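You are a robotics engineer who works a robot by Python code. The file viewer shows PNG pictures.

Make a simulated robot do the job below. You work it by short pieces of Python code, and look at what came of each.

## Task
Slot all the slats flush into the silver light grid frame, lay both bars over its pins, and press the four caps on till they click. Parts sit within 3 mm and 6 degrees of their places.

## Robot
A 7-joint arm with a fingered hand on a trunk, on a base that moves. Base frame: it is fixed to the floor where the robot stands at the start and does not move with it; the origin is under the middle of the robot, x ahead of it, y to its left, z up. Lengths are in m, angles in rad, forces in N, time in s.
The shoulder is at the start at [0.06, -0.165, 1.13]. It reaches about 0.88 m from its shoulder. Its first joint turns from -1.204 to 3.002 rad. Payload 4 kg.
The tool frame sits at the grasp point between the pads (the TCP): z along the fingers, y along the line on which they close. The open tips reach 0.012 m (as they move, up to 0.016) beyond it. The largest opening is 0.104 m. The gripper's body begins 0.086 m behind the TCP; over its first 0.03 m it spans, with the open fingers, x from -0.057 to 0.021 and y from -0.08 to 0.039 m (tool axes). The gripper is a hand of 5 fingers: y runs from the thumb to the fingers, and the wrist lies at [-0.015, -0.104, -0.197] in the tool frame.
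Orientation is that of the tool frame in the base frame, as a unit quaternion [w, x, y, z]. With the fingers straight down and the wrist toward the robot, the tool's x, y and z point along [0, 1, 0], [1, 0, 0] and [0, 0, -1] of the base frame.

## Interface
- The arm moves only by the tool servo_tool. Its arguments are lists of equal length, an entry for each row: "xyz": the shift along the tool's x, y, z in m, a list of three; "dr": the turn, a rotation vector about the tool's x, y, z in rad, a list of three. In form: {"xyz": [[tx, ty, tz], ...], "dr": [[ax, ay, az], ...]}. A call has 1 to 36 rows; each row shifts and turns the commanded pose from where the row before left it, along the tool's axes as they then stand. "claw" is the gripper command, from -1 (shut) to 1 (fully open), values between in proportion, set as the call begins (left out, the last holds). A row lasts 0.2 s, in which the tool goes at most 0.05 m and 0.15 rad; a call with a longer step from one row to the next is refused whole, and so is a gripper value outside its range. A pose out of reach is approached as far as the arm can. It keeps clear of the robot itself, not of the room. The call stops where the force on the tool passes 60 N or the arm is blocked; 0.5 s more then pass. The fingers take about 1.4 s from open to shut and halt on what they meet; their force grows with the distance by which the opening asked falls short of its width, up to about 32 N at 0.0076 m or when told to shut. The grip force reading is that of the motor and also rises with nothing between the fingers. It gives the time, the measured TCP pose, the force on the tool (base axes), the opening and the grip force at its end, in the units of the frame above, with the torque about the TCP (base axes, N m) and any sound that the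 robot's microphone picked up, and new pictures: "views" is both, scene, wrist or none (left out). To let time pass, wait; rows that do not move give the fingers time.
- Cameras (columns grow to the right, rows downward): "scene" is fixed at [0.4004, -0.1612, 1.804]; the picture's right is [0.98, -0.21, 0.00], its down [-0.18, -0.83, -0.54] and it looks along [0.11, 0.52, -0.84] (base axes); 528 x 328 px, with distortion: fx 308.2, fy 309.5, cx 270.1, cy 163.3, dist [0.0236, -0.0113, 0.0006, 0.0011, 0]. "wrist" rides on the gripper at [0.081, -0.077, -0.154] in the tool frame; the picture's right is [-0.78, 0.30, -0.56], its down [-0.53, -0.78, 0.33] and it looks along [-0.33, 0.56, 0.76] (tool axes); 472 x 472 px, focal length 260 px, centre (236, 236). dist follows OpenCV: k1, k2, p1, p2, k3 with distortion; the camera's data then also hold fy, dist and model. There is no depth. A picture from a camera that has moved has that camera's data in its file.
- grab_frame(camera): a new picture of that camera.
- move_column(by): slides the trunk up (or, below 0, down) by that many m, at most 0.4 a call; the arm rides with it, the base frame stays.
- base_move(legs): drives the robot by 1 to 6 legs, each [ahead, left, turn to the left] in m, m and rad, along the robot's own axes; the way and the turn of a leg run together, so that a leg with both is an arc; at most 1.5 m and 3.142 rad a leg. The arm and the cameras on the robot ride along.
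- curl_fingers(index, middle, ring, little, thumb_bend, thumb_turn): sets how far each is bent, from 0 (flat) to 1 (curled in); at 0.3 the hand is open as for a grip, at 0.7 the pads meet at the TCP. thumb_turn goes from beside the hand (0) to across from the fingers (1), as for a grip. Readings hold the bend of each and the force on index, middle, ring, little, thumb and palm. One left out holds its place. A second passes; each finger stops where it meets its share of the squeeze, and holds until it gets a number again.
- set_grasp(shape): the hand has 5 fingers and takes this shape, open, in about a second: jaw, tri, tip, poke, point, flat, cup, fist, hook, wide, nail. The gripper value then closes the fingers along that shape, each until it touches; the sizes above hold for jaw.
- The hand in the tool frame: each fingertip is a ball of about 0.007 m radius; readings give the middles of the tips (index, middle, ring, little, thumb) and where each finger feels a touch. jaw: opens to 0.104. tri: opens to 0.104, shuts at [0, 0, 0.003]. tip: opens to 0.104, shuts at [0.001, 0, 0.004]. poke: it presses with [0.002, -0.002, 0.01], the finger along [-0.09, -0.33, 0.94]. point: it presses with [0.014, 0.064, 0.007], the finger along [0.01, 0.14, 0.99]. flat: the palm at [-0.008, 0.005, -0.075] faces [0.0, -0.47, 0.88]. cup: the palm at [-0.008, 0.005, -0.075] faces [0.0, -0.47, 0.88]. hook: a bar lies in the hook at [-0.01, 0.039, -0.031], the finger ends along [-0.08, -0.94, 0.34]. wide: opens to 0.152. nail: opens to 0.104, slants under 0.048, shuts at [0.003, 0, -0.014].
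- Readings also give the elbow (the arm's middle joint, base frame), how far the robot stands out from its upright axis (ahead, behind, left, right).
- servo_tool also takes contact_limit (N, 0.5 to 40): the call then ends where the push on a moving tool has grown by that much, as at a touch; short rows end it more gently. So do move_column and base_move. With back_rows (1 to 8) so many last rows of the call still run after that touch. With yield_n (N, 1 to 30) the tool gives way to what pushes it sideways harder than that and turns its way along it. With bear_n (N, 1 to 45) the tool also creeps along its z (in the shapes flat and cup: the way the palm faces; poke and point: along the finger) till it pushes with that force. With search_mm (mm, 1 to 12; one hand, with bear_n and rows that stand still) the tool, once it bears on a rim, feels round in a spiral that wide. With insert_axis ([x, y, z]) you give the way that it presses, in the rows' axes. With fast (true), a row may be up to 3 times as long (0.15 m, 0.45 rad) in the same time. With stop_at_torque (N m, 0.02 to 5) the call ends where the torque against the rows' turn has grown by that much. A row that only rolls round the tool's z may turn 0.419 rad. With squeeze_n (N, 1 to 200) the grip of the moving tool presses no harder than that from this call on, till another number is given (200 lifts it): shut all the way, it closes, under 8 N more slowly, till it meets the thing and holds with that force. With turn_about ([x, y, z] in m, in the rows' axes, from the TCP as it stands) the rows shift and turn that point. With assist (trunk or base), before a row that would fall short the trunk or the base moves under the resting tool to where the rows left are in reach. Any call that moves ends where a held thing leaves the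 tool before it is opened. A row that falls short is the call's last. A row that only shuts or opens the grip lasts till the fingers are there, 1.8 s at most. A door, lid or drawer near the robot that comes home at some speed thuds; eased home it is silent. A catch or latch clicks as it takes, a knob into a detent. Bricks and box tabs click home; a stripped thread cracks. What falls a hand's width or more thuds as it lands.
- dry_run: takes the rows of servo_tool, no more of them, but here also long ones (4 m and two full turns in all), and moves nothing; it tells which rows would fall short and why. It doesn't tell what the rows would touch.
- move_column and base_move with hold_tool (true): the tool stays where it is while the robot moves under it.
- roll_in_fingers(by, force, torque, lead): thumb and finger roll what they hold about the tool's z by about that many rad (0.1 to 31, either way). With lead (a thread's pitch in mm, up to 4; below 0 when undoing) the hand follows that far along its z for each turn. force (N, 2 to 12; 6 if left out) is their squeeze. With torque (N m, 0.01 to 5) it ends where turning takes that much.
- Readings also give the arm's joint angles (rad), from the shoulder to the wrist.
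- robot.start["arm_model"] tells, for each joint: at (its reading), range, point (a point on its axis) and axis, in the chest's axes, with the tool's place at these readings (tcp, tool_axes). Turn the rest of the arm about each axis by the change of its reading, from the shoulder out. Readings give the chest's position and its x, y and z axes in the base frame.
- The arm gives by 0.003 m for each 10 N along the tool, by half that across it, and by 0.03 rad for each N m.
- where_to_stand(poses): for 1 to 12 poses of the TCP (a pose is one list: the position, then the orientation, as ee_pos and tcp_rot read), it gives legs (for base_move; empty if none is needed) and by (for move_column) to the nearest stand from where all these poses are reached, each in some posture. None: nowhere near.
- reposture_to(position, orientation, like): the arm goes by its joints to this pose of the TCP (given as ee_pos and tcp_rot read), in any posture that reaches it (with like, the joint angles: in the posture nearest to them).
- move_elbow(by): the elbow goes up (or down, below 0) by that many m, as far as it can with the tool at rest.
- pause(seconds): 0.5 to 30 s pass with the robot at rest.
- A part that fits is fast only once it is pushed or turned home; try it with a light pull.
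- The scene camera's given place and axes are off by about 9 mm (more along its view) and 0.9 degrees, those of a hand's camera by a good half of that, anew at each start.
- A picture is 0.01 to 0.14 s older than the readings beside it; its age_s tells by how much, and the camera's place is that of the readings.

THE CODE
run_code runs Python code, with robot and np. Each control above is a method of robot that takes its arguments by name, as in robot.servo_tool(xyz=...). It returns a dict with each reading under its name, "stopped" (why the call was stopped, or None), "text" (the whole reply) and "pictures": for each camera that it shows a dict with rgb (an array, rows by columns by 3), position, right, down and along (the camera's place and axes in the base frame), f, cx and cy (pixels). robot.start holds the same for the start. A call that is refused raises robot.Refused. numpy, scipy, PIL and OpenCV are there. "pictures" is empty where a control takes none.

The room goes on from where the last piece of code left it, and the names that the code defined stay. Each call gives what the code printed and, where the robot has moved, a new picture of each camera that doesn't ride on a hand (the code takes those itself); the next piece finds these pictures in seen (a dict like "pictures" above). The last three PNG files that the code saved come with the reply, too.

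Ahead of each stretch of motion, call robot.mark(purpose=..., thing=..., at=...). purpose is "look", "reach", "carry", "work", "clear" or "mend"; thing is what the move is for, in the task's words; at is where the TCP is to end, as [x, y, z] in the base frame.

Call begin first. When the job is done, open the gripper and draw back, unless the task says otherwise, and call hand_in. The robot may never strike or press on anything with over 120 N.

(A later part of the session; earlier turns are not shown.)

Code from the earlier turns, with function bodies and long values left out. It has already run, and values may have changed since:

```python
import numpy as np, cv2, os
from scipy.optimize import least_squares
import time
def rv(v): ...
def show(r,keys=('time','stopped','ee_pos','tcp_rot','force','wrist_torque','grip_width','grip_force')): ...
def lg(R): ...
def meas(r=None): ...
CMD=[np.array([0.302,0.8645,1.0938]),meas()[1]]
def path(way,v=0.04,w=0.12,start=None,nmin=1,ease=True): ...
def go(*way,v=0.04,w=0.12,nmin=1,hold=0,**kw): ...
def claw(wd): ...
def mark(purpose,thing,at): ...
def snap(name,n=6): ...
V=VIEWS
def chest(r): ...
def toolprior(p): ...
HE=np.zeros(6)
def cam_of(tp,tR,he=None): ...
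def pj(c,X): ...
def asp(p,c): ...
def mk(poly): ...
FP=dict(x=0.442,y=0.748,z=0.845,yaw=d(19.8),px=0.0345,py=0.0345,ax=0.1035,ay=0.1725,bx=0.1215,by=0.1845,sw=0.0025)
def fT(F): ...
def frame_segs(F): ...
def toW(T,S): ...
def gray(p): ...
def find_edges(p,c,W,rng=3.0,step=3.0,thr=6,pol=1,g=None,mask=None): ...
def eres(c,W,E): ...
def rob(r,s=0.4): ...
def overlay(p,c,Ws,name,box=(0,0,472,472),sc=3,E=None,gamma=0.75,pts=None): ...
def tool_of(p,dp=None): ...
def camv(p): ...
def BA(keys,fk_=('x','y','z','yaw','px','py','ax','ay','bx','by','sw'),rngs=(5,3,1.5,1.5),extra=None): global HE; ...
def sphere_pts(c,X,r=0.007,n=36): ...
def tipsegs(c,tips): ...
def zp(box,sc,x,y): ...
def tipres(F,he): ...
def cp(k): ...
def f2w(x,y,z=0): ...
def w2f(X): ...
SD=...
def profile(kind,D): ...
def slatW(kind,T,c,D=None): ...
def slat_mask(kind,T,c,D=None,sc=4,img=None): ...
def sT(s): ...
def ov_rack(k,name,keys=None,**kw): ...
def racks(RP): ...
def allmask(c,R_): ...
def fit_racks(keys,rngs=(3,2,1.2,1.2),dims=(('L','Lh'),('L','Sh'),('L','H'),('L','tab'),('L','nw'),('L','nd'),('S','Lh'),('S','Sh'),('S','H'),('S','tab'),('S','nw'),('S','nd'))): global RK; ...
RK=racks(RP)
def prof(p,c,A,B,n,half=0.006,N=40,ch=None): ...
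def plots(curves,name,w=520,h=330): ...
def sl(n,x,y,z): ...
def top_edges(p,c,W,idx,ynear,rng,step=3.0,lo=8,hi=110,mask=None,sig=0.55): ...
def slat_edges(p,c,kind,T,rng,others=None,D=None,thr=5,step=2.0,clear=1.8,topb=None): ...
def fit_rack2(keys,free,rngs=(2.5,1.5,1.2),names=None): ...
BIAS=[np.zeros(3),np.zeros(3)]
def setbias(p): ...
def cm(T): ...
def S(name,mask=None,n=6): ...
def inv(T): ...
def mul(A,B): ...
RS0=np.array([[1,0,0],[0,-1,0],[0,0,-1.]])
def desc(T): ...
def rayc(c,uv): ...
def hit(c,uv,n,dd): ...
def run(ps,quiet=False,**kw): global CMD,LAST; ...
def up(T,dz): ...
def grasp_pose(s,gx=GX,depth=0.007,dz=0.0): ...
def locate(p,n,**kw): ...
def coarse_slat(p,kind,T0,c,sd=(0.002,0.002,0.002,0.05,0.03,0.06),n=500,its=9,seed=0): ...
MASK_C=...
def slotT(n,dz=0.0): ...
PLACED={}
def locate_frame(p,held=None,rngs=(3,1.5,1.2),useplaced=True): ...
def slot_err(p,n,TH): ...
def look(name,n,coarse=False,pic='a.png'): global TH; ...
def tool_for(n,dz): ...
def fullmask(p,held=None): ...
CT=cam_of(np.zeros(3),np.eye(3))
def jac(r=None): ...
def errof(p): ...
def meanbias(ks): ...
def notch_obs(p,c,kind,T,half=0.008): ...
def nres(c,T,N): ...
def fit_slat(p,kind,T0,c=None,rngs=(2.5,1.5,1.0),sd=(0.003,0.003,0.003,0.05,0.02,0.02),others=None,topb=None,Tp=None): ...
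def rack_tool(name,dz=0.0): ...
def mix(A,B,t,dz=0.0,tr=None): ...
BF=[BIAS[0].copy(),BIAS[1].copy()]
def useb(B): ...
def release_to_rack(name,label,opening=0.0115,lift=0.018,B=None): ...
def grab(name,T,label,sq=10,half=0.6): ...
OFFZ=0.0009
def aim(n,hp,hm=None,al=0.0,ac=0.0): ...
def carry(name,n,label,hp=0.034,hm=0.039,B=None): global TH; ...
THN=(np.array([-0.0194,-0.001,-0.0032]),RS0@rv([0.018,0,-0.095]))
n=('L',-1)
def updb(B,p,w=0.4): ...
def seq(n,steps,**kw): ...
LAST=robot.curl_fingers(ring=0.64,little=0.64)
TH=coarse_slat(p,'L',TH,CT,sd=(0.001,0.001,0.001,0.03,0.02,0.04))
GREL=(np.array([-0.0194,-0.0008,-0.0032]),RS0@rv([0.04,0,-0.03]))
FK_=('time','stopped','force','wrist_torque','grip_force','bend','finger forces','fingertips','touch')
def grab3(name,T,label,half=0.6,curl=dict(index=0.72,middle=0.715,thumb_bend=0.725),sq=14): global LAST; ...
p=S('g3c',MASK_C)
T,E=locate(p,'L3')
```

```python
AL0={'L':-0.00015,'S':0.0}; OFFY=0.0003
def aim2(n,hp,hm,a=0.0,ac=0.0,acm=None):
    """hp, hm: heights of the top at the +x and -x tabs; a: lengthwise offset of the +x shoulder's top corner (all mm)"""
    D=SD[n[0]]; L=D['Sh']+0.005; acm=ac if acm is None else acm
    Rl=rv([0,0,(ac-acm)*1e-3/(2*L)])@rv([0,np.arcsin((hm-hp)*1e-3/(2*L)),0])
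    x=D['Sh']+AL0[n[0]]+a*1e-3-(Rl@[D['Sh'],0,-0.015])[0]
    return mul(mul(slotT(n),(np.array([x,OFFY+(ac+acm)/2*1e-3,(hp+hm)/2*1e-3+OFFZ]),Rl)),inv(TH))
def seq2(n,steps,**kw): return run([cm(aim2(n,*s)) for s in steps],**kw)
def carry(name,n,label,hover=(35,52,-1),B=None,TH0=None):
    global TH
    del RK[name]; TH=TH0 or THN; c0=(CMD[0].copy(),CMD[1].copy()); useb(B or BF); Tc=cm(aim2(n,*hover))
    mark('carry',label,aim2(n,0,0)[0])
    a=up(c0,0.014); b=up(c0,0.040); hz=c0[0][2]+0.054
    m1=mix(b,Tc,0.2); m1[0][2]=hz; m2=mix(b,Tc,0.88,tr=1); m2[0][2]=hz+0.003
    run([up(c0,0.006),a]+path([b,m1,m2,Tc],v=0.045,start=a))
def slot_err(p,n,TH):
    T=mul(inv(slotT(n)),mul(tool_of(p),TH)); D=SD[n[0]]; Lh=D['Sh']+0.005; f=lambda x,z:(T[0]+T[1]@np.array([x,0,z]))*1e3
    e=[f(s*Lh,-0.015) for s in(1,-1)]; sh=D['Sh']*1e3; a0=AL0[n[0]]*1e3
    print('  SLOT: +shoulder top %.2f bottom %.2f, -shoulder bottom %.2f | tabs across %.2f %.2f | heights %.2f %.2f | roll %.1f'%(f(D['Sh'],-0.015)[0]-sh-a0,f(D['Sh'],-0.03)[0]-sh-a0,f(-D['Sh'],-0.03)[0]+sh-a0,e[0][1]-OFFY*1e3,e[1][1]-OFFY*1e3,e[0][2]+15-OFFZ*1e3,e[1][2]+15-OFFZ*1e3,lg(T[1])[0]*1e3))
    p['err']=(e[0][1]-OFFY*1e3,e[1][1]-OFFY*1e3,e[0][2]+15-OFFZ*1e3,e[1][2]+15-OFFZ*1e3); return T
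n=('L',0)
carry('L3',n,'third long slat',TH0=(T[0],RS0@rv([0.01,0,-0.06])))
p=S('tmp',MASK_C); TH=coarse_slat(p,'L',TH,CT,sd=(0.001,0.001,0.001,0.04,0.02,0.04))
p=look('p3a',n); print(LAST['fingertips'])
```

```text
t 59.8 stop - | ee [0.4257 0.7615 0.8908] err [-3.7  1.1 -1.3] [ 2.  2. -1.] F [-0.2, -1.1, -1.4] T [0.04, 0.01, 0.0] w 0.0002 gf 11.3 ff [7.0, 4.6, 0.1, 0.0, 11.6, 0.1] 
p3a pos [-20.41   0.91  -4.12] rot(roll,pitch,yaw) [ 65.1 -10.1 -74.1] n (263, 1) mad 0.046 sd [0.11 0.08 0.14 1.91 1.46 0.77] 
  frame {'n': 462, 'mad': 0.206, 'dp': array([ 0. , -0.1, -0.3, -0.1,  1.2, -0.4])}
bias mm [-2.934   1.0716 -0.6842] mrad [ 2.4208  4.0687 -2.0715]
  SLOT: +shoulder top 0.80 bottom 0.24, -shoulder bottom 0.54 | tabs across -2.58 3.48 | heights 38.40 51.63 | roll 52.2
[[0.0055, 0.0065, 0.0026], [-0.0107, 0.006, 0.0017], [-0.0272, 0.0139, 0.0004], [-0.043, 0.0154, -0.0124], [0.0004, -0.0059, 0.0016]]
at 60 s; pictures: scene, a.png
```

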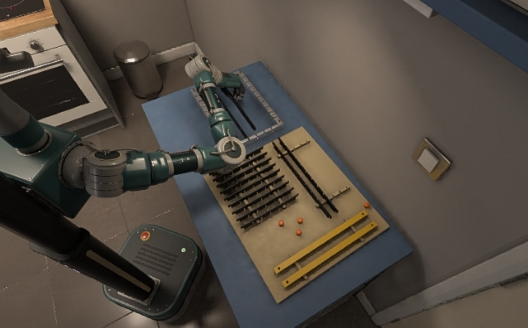

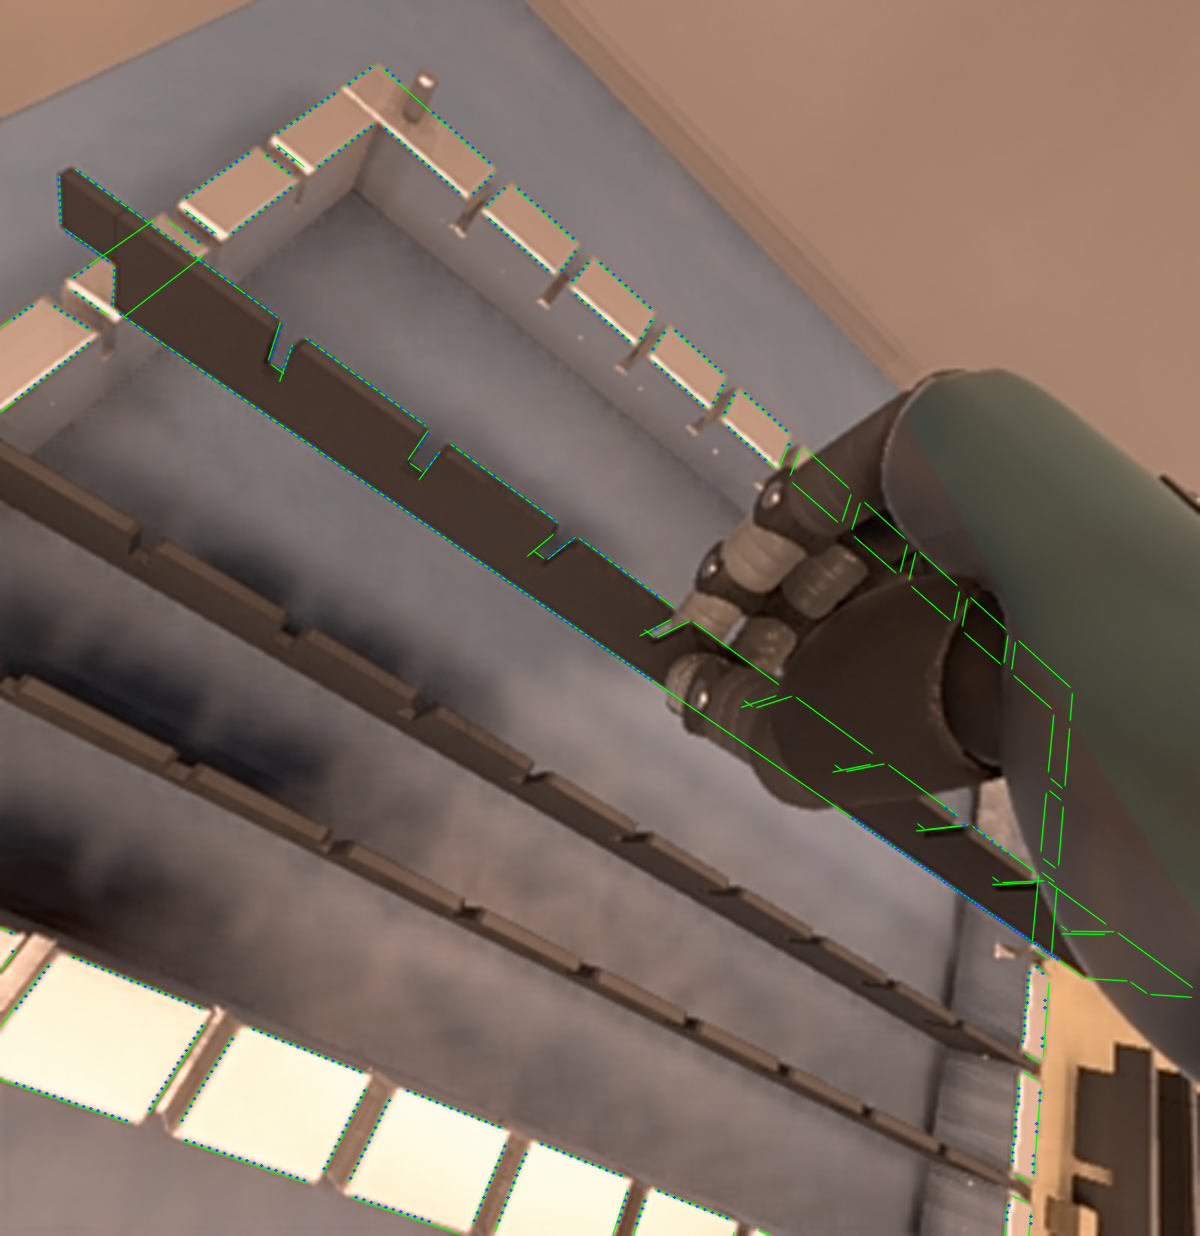

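```python
updb(BF,p,0.45)
r=seq2(n,[(35,52,-1.2),(30,49,-1.2),(24,45,-1.2),(18.5,41,-1.1)],contact_limit=5)
p=look('p3b',n,coarse=True)
```

```text
t 61.0 stop - | ee [0.4267 0.7586 0.876 ] err [-2.2 -0.8 -0. ] [2. 1. 3.] F [0.5, -0.9, -1.0] T [0.01, 0.02, 0.0] w 0.0002 gf 11.6 ff [6.9, 4.6, 0.0, 0.0, 11.5, 0.0] 
p3b pos [-21.02   0.78  -4.01] rot(roll,pitch,yaw) [ 60.3 -16.9 -71.5] n (258, 1) mad 0.048 sd [0.13 0.08 0.14 1.94 1.67 0.9 ] 
  frame {'n': 422, 'mad': 0.193, 'dp': array([ 0.1,  0.6, -1.1,  0.3,  0.4,  0.4])}
bias mm [-1.8304 -0.0872 -1.345 ] mrad [1.8396 0.7223 2.562 ]
  SLOT: +shoulder top -2.34 bottom -3.21, -shoulder bottom -2.63 | tabs across 0.58 -1.39 | heights 18.81 38.98 | roll -9.2
at 61 s; pictures: scene, a.png
```

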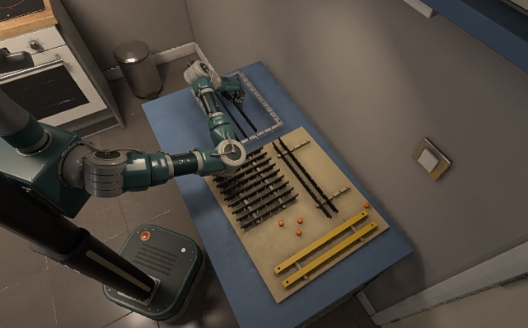

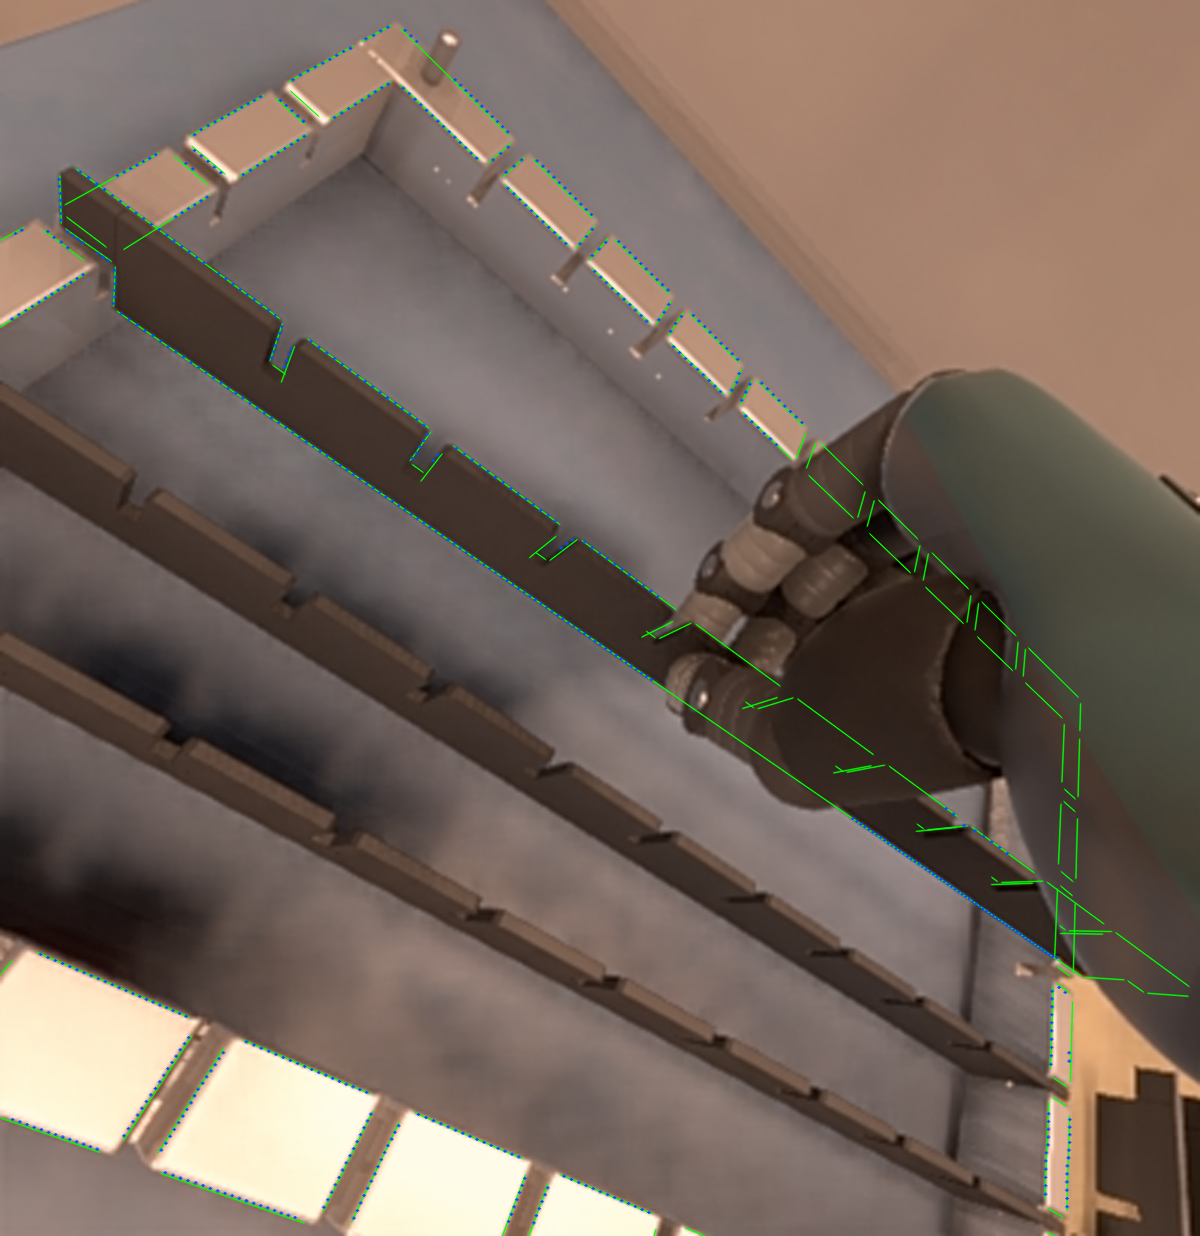

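```python
updb(BF,p,0.5)
PH_A=[(14,39,-1),(9.5,36.5,-1),(4.5,34.5,-0.8),(1.5,33.5,0.3),(1,29,0.8),(1,23,0.8),(0.8,18,0.8)]
PH_B=[(0.6,15,0.8),(0.5,11,0.7),(0,6,0.4),(-0.5,2,0.2),(-1.2,-1.2,0.1)]
r=seq2(n,PH_A,contact_limit=7)
p=look('p3c',n,coarse=True)
```

```text
t 62.8 stop - | ee [0.4274 0.7611 0.8558] err [-0.6 -0.7 -0.6] [-0.  4. -1.] F [0.0, -0.7, -0.3] T [0.02, 0.04, 0.0] w 0.0002 gf 11.5 ff [6.9, 4.6, 0.0, 0.0, 11.4, 0.0] 
p3c pos [-20.42   0.91  -4.03] rot(roll,pitch,yaw) [ 63.3 -10.9 -74.8] n (236, 1) mad 0.051 sd [0.14 0.1  0.15 2.2  1.9  1.03] 
  frame {'n': 399, 'mad': 0.143, 'dp': array([ 0.1,  0.1, -0.2,  0.4,  1.6,  0.9])}
bias mm [-1.3328 -0.275  -0.508 ] mrad [-0.2481  5.8426 -0.5418]
  SLOT: +shoulder top 0.52 bottom -0.32, -shoulder bottom 0.21 | tabs across -1.38 0.31 | heights 0.13 19.55 | roll 5.9
at 63 s; pictures: scene, a.png
```

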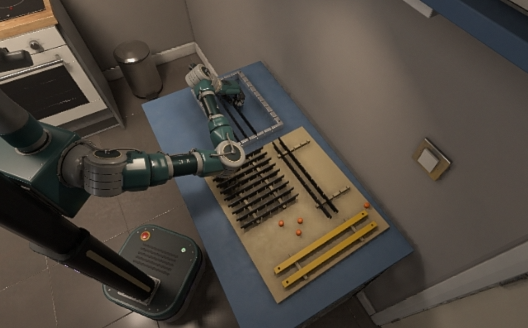

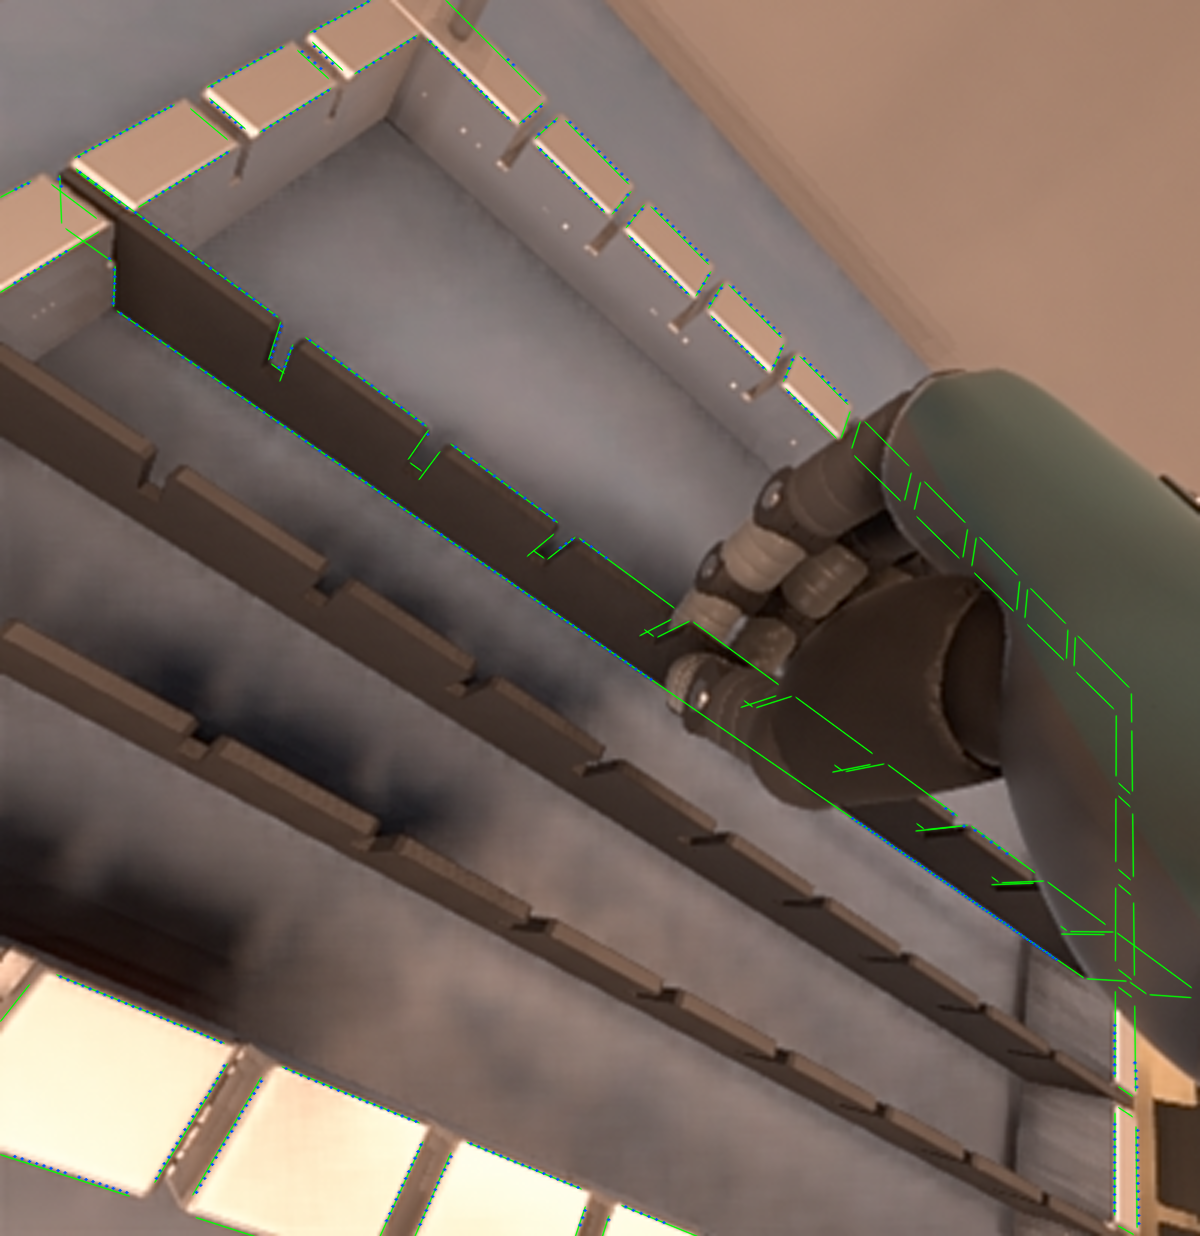

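```python
def seg_types(F,cl):
    S_=frame_segs(F); a,b,nn=S_[:,0],S_[:,1],S_[:,2]; mid=(a+b)/2
    facing=((cl-mid)*nn).sum(1)>0; longwall=abs(mid[:,0])>F['ax']-1e-4
    slot=(longwall&(abs(nn[:,1])>0.5)&(abs(mid[:,1])<F['ay']))|(~longwall&(abs(nn[:,0])>0.5))
    return S_,facing,slot,longwall
FE=dict(dzf=0.0,dn=0.0)
def frameW(F,c,FE_=None):
    FE_=FE_ or FE; T=fT(F); S_,facing,slot,lw=seg_types(F,(c[0]-T[0])@T[1])
    S_[facing&~slot,:2,2]-=FE_['dzf']
    return toW(T,S_),~(facing&slot)
HIST={'p5b':[], 'p5c':[], 'p5d':[], 'p5e':[], 'p5f':[], 'p5g':[], 'p5h':[], 'p5i':[]}
for k in 'abcdefg': HIST['p4'+k]=[('L',-2)]
for k in 'abc': HIST['p3'+k]=[('L',-2),('L',-1)]
PL_ALL=dict(PLACED)
for k,pl in HIST.items():
    PLACED={m:PL_ALL[m] for m in pl}; V[k]['fmask']=fullmask(V[k],('L',V[k]['TH']))
PLACED=PL_ALL
for k in('w1','w2','w3','w4'): V[k]['fmask']=V[k]['mask']
def BA2(keys,rngs=(1.5,1.2)):
    global HE
    fk_=('x','y','z','yaw','ax','ay','bx','by','sw'); nf=len(fk_)
    for rng in rngs:
        Es={}
        for k in keys:
            c=camv(V[k]); W,use=frameW(FP,c); E=find_edges(V[k],c,W,rng,mask=V[k]['fmask']); Es[k]=E[use[E[:,0].astype(int)]]
        x0=np.r_[[FP[n] for n in fk_],FE['dzf'],np.concatenate([V[k]['dp'] for k in keys])]
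        cs0={k:camv(V[k]) for k in keys}
        def f(x):
            F=dict(FP);F.update(zip(fk_,x[:nf])); r=[]; T=fT(F); S0_=frame_segs(F)
            for j,k in enumerate(keys):
                dp=x[nf+1+6*j:nf+7+6*j]; c=cam_of(*tool_of(V[k],dp)); S_=S0_.copy(); S_[FAC[k],:2,2]-=x[nf]
                r+=[dp[:3]/0.0005,dp[3:]/0.0014,rob(eres(c,toW(T,S_),Es[k]),rng/4)/0.6]
            return np.concatenate(r)
        FAC={}
        for k in keys: _,fa,sl_,_=seg_types(FP,w2f(cs0[k][0])); FAC[k]=fa&~sl_
        s=least_squares(f,x0,x_scale=1e-3,max_nfev=8); x=s.x
        FP.update(zip(fk_,x[:nf])); FE['dzf']=x[nf]
        for j,k in enumerate(keys): V[k]['dp']=x[nf+1+6*j:nf+7+6*j]
    print({n:round(float(FP[n])*1e3,2) for n in FP},FE)
    for k in keys:
        c=camv(V[k]); W,_=frameW(FP,c); r=eres(c,W,Es[k]); print(k,len(r),'mad %.2f'%np.median(abs(r)),np.round(V[k]['dp']*1e3,1))
    return Es
FP_old=dict(FP)
t0=time.time(); Es=BA2(['w2','w3','w4','p5c','p5f','p5h','p5i','p4a','p4e','p4f','p4g','p3a','p3c']); print(time.time()-t0)
OFFY=0;OFFZ=0;AL0['L']=0
for k,m in [('p5f',-2),('p5h',-2),('p5i',-2),('p4e',-1),('p4f',-1),('p4g',-1),('p3c',0)]:
    T,_,_=fit_slat(V[k],'L',V[k]['TH'],c=CT,sd=(0.002,0.002,0.002,0.03,0.02,0.02)); V[k]['TH']=T; print(k,end=''); slot_err(V[k],('L',m),T)
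c=camv(V['p3c']); W,use=frameW(FP,c); overlay(V['p3c'],c,[W[use]],'a.png',E=Es['p3c'],box=(0,50,300,220),sc=5)
```

```text
{'x': 435.86, 'y': 741.9, 'z': 851.55, 'yaw': 343.54, 'px': 34.05, 'py': 34.05, 'ax': 102.34, 'ay': 170.77, 'bx': 119.83, 'by': 182.14, 'sw': 3.22} {'dzf': np.float64(0.0015159899619099776), 'dn': 0.0}
w2 234 mad 0.24 [ 0.2  0.2 -0.3  0.8 -0.2 -0.5]
w3 392 mad 0.16 [ 0.7  0.   0.3  0.3 -1.1 -1.6]
w4 348 mad 0.08 [ 0.4  0.3  0.3 -0.2 -0.3  0.4]
p5c 436 mad 0.13 [-0.4 -0.6 -0.3  0.2 -1.4 -0.1]
p5f 452 mad 0.12 [ 0.4 -0.4  0.4  0.2 -2.   0.8]
p5h 473 mad 0.11 [-0.4  0.  -0.1  0.7 -0.3 -0.7]
p5i 481 mad 0.11 [-0.9 -0.3  0.4  0.2 -0.9 -0.3]
p4a 405 mad 0.13 [ 0.3  0.5 -0.1  0.  -0.1  0.1]
p4e 431 mad 0.12 [-0.8  0.2 -0.  -0.4  0.7  0.1]
p4f 438 mad 0.15 [-0.3  0.3 -0.4 -1.3  0.2 -0.4]
p4g 420 mad 0.11 [ 0.5 -0.2  0.2 -0.1 -0.7  0.1]
p3a 298 mad 0.11 [ 0.1 -0.2 -0.2  0.9  0.1 -0. ]
p3c 294 mad 0.08 [ 0.1  0.2 -0.2 -0.4  0.9  1.5]
3.0227341651916504
p5f  SLOT: +shoulder top -0.22 bottom -0.53, -shoulder bottom -0.46 | tabs across 1.56 2.11 | heights 21.47 28.74 | roll -3.6
p5h  SLOT: +shoulder top -0.18 bottom -0.58, -shoulder bottom -0.46 | tabs across 0.31 0.71 | heights 4.80 14.11 | roll -6.2
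p5i  SLOT: +shoulder top -0.34 bottom -0.31, -shoulder bottom -0.30 | tabs across 0.57 0.42 | heights 0.68 -0.12 | roll -3.6
p4e  SLOT: +shoulder top 0.02 bottom 0.43, -shoulder bottom 0.56 | tabs across 0.83 0.51 | heights 14.78 5.22 | roll -2.1
p4f  SLOT: +shoulder top -0.08 bottom -0.73, -shoulder bottom -0.41 | tabs across 0.24 1.33 | heights 0.45 15.65 | roll 4.7
p4g  SLOT: +shoulder top -0.38 bottom -0.35, -shoulder bottom -0.35 | tabs across 0.23 -0.10 | heights 0.21 -0.52 | roll 2.7
p3c  SLOT: +shoulder top 0.53 bottom -0.32, -shoulder bottom 0.23 | tabs across -0.77 0.72 | heights -0.04 19.78 | roll 5.5
at 63 s; pictures: a.png
```

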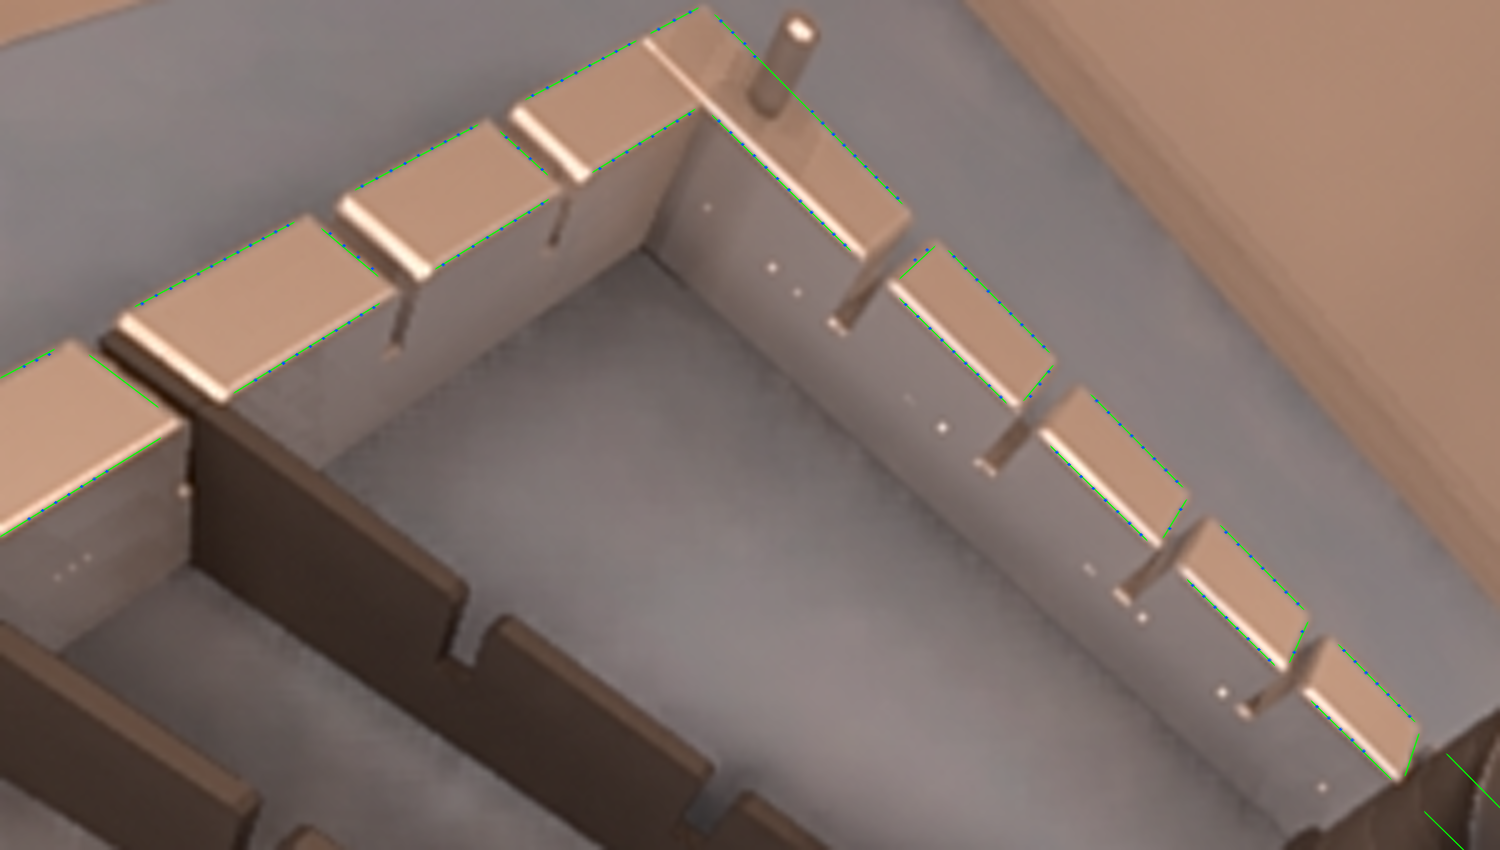

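```python
OFFY=0.00015
def locate_frame(p,held=None,rngs=(3,1.5,1.2)):
    for rng in rngs:
        c=camv(p); W,use=frameW(FP,c); m=fullmask(p,held)
        E=find_edges(p,c,W,rng,mask=m,step=2.5); E=E[use[E[:,0].astype(int)]]
        f=lambda dp:np.r_[rob(eres(cam_of(*tool_of(p,dp)),W,E),rng/4)/0.6,dp[:3]/0.0008,dp[3:]/0.002]
        s=least_squares(f,p['dp'],x_scale=1e-3); p['dp']=s.x
    e=eres(camv(p),W,E); p['E']=E; p['fmask']=m
    return dict(n=len(E),mad=round(float(np.median(abs(e))),3),dp=np.round(s.x*1e3,1))
for m in PLACED: PLACED[m]=slotT(m)
e=meanbias(['p5c','p5f','p5h','p4a','p4e','p3a','p3c']); print(e*1e3); BF=[e[:3].copy(),e[3:].copy()]
p=V['p3c']; TH=p['TH']; updb(BF,p,0.5)
r=seq2(n,PH_B,contact_limit=7)
p=look('p3d',n,coarse=True)
```

```text
[-1.9344  0.4278 -0.5144 -0.8846  2.7367  0.1947]
t 64.1 stop - | ee [0.4259 0.7595 0.847 ] err [-2.6 -0.7  0.5] [-5.  4. -4.] F [0.7, -0.1, 2.0] T [0.02, -0.01, 0.01] w 0.0002 gf 12.1 ff [7.2, 5.1, 0.0, 0.0, 11.9, 0.0] 
p3d pos [-20.57   0.91  -4.24] rot(roll,pitch,yaw) [ 62.6 -15.  -70.9] n (245, 1) mad 0.044 sd [0.12 0.1  0.15 2.12 1.72 0.96] 
  frame {'n': 330, 'mad': 0.068, 'dp': array([ 0.9,  0.8, -0.6,  1.1, -0.9,  1. ])}
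bias mm [-1.5703  0.2006  0.4737] mrad [-4.0436  1.554  -3.763 ]
  SLOT: +shoulder top 0.02 bottom 0.03, -shoulder bottom 0.03 | tabs across 0.02 -0.07 | heights 0.11 -0.05 | roll -1.7
at 64 s; pictures: scene, a.png
```

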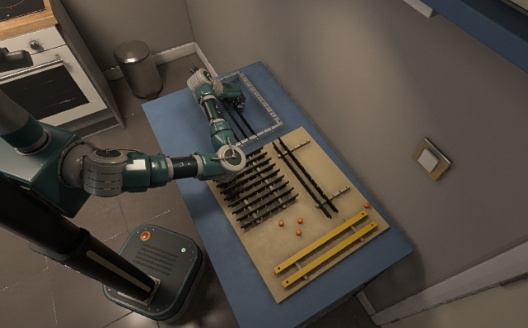

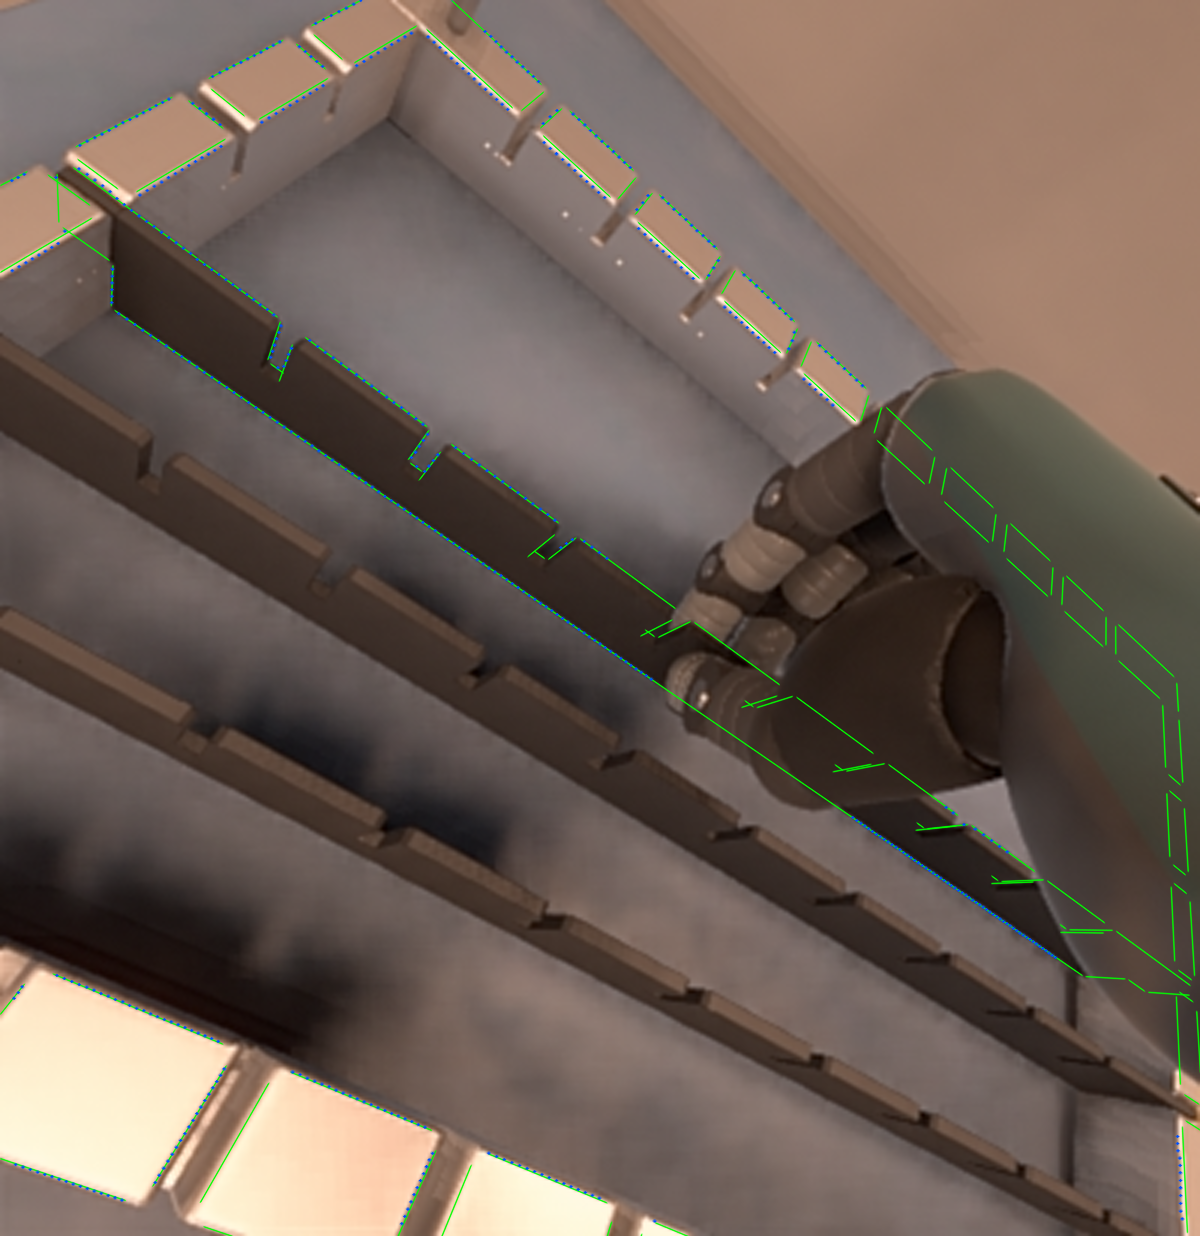

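```python
PLACED[n]=slotT(n); updb(BF,p,0.2)
GREL=(np.array([-0.0190,-0.0008,-0.0040]),RS0@rv([0.04,0,-0.055]))
THN=(np.array([-0.0197,0.0008,-0.0050]),RS0@rv([0.058,-0.008,-0.073]))
BR=[np.array([-0.0013,-0.0012,0.0003]),np.array([0.0,0.001,0.0])]
def fetch(name,n,label,tag):
    global TH
    p,T,E=release_to_rack(name,label)
    if np.abs(T[0]-[GREL[0][0],GREL[0][1],GREL[0][2]+0.017]).max()>0.004: print('off'); return None
    if not grab3(name,T,label): return None
    carry(name,n,label)
    p=S('tmp',MASK_C); TH=coarse_slat(p,n[0],TH,CT,sd=(0.001,0.001,0.001,0.04,0.02,0.03))
    return look(tag,n)
n=('L',1); p=fetch('L2',n,'fourth long slat','p2a')
```

```text
t 68.0 stop - | ee [0.6303 0.394  0.8709] err [-2.9 -2.2 -0.5] [ 3. -0.  0.] F [0.3, -0.2, 0.7] T [0.03, 0.0, 0.0] w 0.0125 gf 0.1 ff [0.0, 0.0, 0.0, 0.1, 0.0, 0.0] 
L2 pos [-18.68  -0.36  12.19] rot(roll,pitch,yaw) [ 37.1   2.2 -55.1] {'n': (250, 1), 'mad': 0.04, 'd': array([ 0.32,  0.41,  0.49,  1.89,  0.05, -0.83]), 'sd': array([0.07, 0.07, 0.15, 1.76, 1.19, 0.52])}
t 69.2 stop - | ee [0.6334 0.3978 0.8543] err [-0.7  0.8 -0.9] [-0.  1.  0.] F [-0.2, -0.5, -1.0] T [-0.02, 0.0, 0.01] w 0.0125 gf 0.1 ff [0.0, 0.0, 0.0, 0.0, 0.0, 0.0] 
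time 70.3 | stopped None | force [-1.8, 0.0, -0.3] | wrist_torque [0.03, 0.0, 0.02] | grip_force 10.8 | bend [0.7, 0.71, 0.66, 0.66, 0.71, 1.0] | finger forces [5.6, 4.5, 0.0, 0.0, 11.1, 0.1] | fingertips [[0.0059, 0.0073, 0.003], [-0.0093, 0.0057, 0.0023], [-0.027, 0.0132, -0.0004], [-0.0416, 0.0149, -0.0121], [0.001, -0.0076, 0.003]] | touch [[0.0057, 0.0019, 0.0031], [-0.0103, 0.0012, 0.002], None, None, [-0.0004, -0.0018, 0.0035]]
t 73.8 stop - | ee [0.4588 0.7721 0.8919] err [-2.3  1.5  2.7] [-2.  5. -1.] F [0.2, -0.4, 0.1] T [0.0, -0.03, 0.08] w 0.0001 gf 10.9 ff [6.5, 4.7, 0.1, 0.0, 11.1, 0.0] 
p2a pos [-20.2    0.93  -3.77] rot(roll,pitch,yaw) [ 90.3   5.6 -71.3] n (234, 0) mad 0.05 sd [0.19 0.29 0.46 2.42 3.13 1.83] 
  frame {'n': 184, 'mad': 0.059, 'dp': array([ 0.3,  0. , -1.3, -0.4, -0.7,  0.9])}
bias mm [-2.6226  1.0494  1.6098] mrad [-2.1828  3.5705 -1.227 ]
  SLOT: +shoulder top -0.72 bottom -1.68, -shoulder bottom -0.99 | tabs across 1.04 0.74 | heights 33.09 55.42 | roll 32.1
at 74 s; pictures: scene, a.png
```

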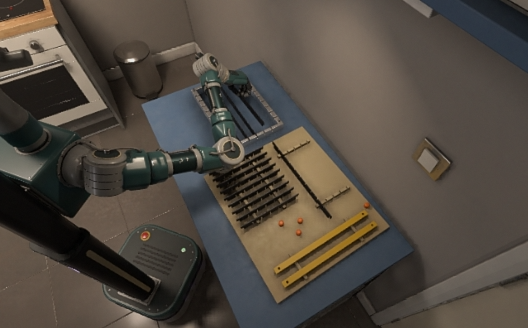

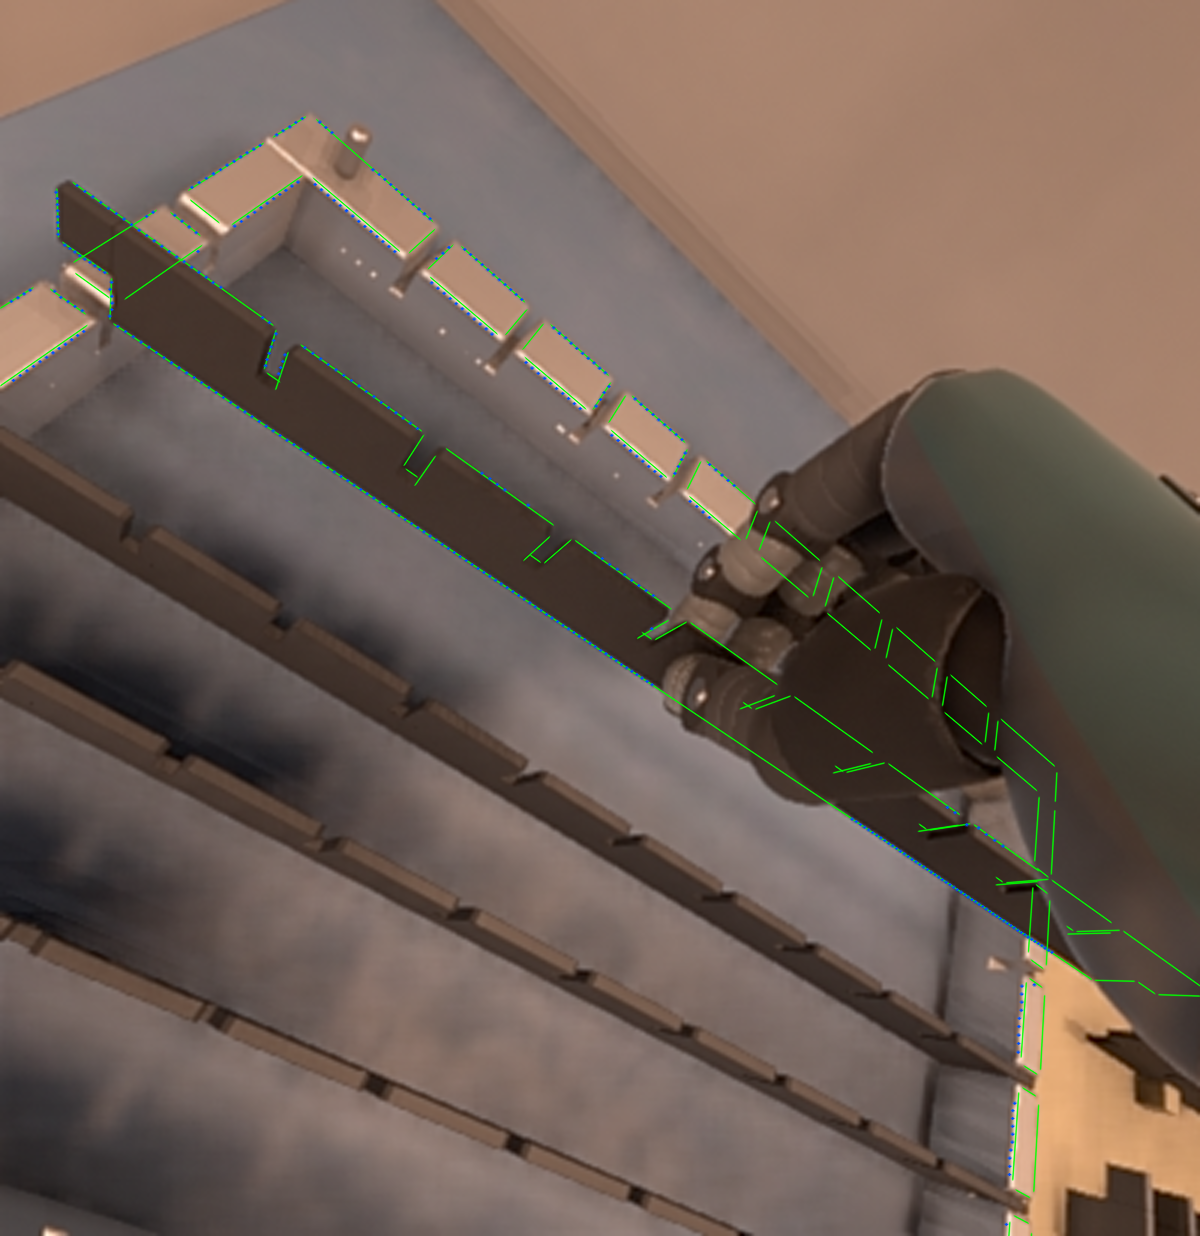

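```python
def notch_obs(p,c,kind,T,half=0.011):
    D=SD[kind]; cl=(c[0]-T[0])@T[1]; y=np.sign(cl[1])*D['t']/2; out=[]
    z0,z1=(-0.006,-0.013) if kind=='L' else (-0.018,-0.026)
    for i in (range(-4,5) if kind=='L' else range(-2,3)):
        x=i*D['p']
        if abs(x-cl[0])<1.6*abs(cl[1]): continue
        X=np.array([[x+a,y,z] for a in(-0.003,0.003) for z in(z0,z1)])@T[1].T+T[0]; q=pj(c,X)
        if q.min()<3 or q.max()>468 or p['mask'][q[:,1].astype(int),q[:,0].astype(int)].sum()>2: continue
        s,g=prof(p,c,T[0]+T[1]@np.array([x,y,z0]),T[0]+T[1]@np.array([x,y,z1]),T[1][:,0],half=half,N=10)
        m=22; k=np.minimum(g[:-2*m],g[2*m:])-g[m:-m]; j=k.argmax()
        if k[j]<3 or j in(0,len(k)-1): continue
        j+=m; sl_=slice(j-m,j+m+1); dk=np.linspace(g[j-m],g[j+m],2*m+1)-g[sl_]; w=np.clip(dk-0.4*dk.max(),0,None); o=(w*s[sl_]).sum()/w.sum()
        out.append((x+0.0004*np.sign(x-cl[0]),y,z0,z1,*pj(c,T[0]+T[1]@np.array([x+o,y,(z0+z1)/2]))[0]))
    return np.array(out).reshape(-1,6)
def locate_frame(p,held=None,rngs=(3,1.5,1.2)):
    for rng in rngs:
        c=camv(p); W,use=frameW(FP,c); m=fullmask(p,held)
        E=find_edges(p,c,W,rng,mask=m,step=2.5); E=E[use[E[:,0].astype(int)]]; PS=[]
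        if rng<2:
            M=slat_mask(held[0],held[1],CT) if held else None
            q=dict(p); 
            if held: q['mask']=p['mask']|(cv2.dilate(M[2::4,2::4],np.ones((7,7),np.uint8))>0)
            for k,T in PLACED.items(): M=slat_mask(k[0],T,c,img=M)
            for k,T in PLACED.items():
                cl=(c[0]-T[0])@T[1]
                if abs(cl[1])<0.025: continue
                Ws=slatW(k[0],T,c); Ek=slat_edges(q,c,k[0],T,rng,others=M,step=4); i=Ek[:,0].astype(int)
                Ek=Ek[(abs(Ws[i,2,2])>0.5)&(np.linalg.norm(Ws[i,1]-Ws[i,0],axis=1)>0.015)]
                if len(Ek)>10: PS.append((Ws,Ek,min(1,np.sqrt(25/len(Ek)))))
        def f(dp):
            c=cam_of(*tool_of(p,dp))
            return np.concatenate([rob(eres(c,W,E),rng/4)/0.6,dp[:3]/0.0008,dp[3:]/0.002]+[rob(eres(c,Ws,Ek),0.6)/0.9*w for Ws,Ek,w in PS])
        s=least_squares(f,p['dp'],x_scale=1e-3); p['dp']=s.x
    e=eres(camv(p),W,E); p['E']=np.concatenate([E]+[Ek for _,Ek,_ in PS]); p['fmask']=m
    return dict(n=len(E),mad=round(float(np.median(abs(e))),3),dp=np.round(s.x*1e3,1),slats=[(len(Ek),round(float(np.median(eres(camv(p),Ws,Ek))),2)) for Ws,Ek,_ in PS])
p=look('p2a',n)
```

```text
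p2a pos [-19.82   0.81  -4.21] rot(roll,pitch,yaw) [ 92.1  11.4 -74.3] n (236, 2) mad 0.051 sd [0.2  0.07 0.12 2.24 2.21 1.25] 
  frame {'n': 184, 'mad': 0.051, 'dp': array([ 0.4,  0.1, -1.4, -0.8, -0.7,  1. ]), 'slats': [(145, -0.04), (147, -0.05)]}
bias mm [-2.5169  1.1421  1.5346] mrad [-2.5338  3.5989 -1.0919]
  SLOT: +shoulder top -0.43 bottom -1.49, -shoulder bottom -0.65 | tabs across 0.60 1.32 | heights 32.36 56.84 | roll 33.7
at 74 s; pictures: a.png
```

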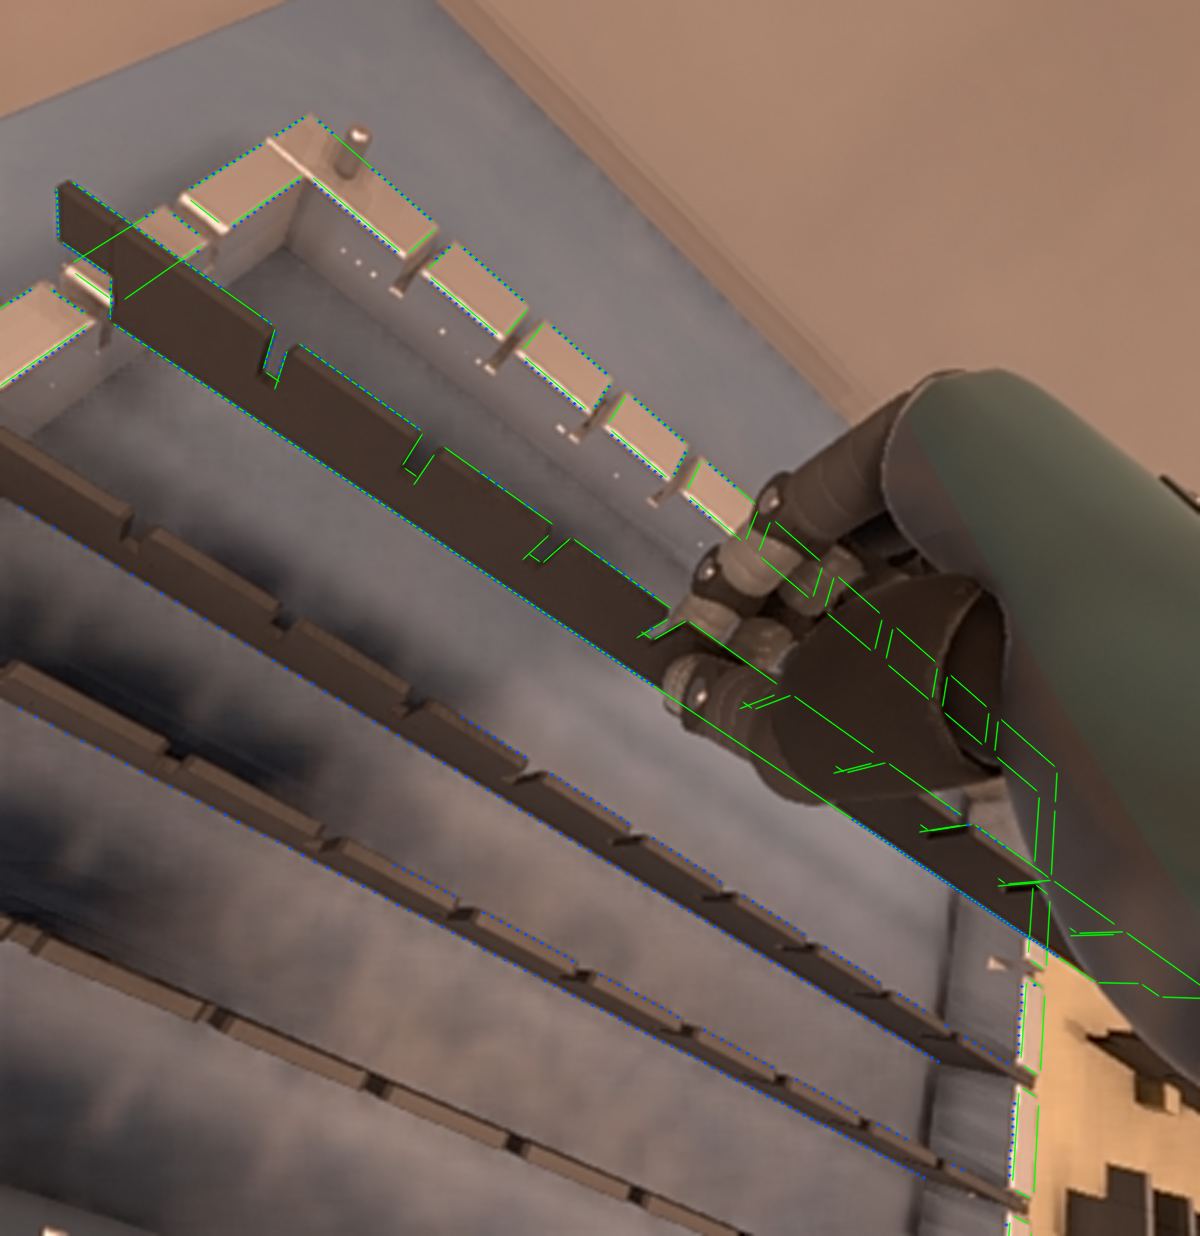

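```python
updb(BF,p,0.45)
PH_0=[(30,52,-1.1),(24,47,-1.1),(18.5,42,-1.0)]
r=seq2(n,PH_0+PH_A,contact_limit=7)
p=look('p2b',n,coarse=True)
```

```text
t 76.1 stop - | ee [0.4605 0.7711 0.8566] err [-0.3 -1.   1.3] [ 1.  0. -4.] F [0.3, 1.5, 0.3] T [0.02, 0.0, 0.0] w 0.0001 gf 11.2 ff [6.6, 4.7, 0.0, 0.0, 11.2, 0.0] 
p2b pos [-19.76   0.78  -4.22] rot(roll,pitch,yaw) [ 88.5  10.4 -73.5] n (238, 2) mad 0.049 sd [0.13 0.08 0.12 2.14 1.75 1.  ] 
  frame {'n': 205, 'mad': 0.055, 'dp': array([ 0. ,  0.2, -1.1,  0. , -0.7,  1.2]), 'slats': [(156, -0.08), (161, -0.08)]}
bias mm [-1.4903 -0.3501 -0.0336] mrad [ 0.4563  0.2119 -2.9505]
  SLOT: +shoulder top -0.16 bottom -0.87, -shoulder bottom -0.49 | tabs across -0.46 0.06 | heights 0.64 17.05 | roll -7.5
at 76 s; pictures: scene, a.png
```

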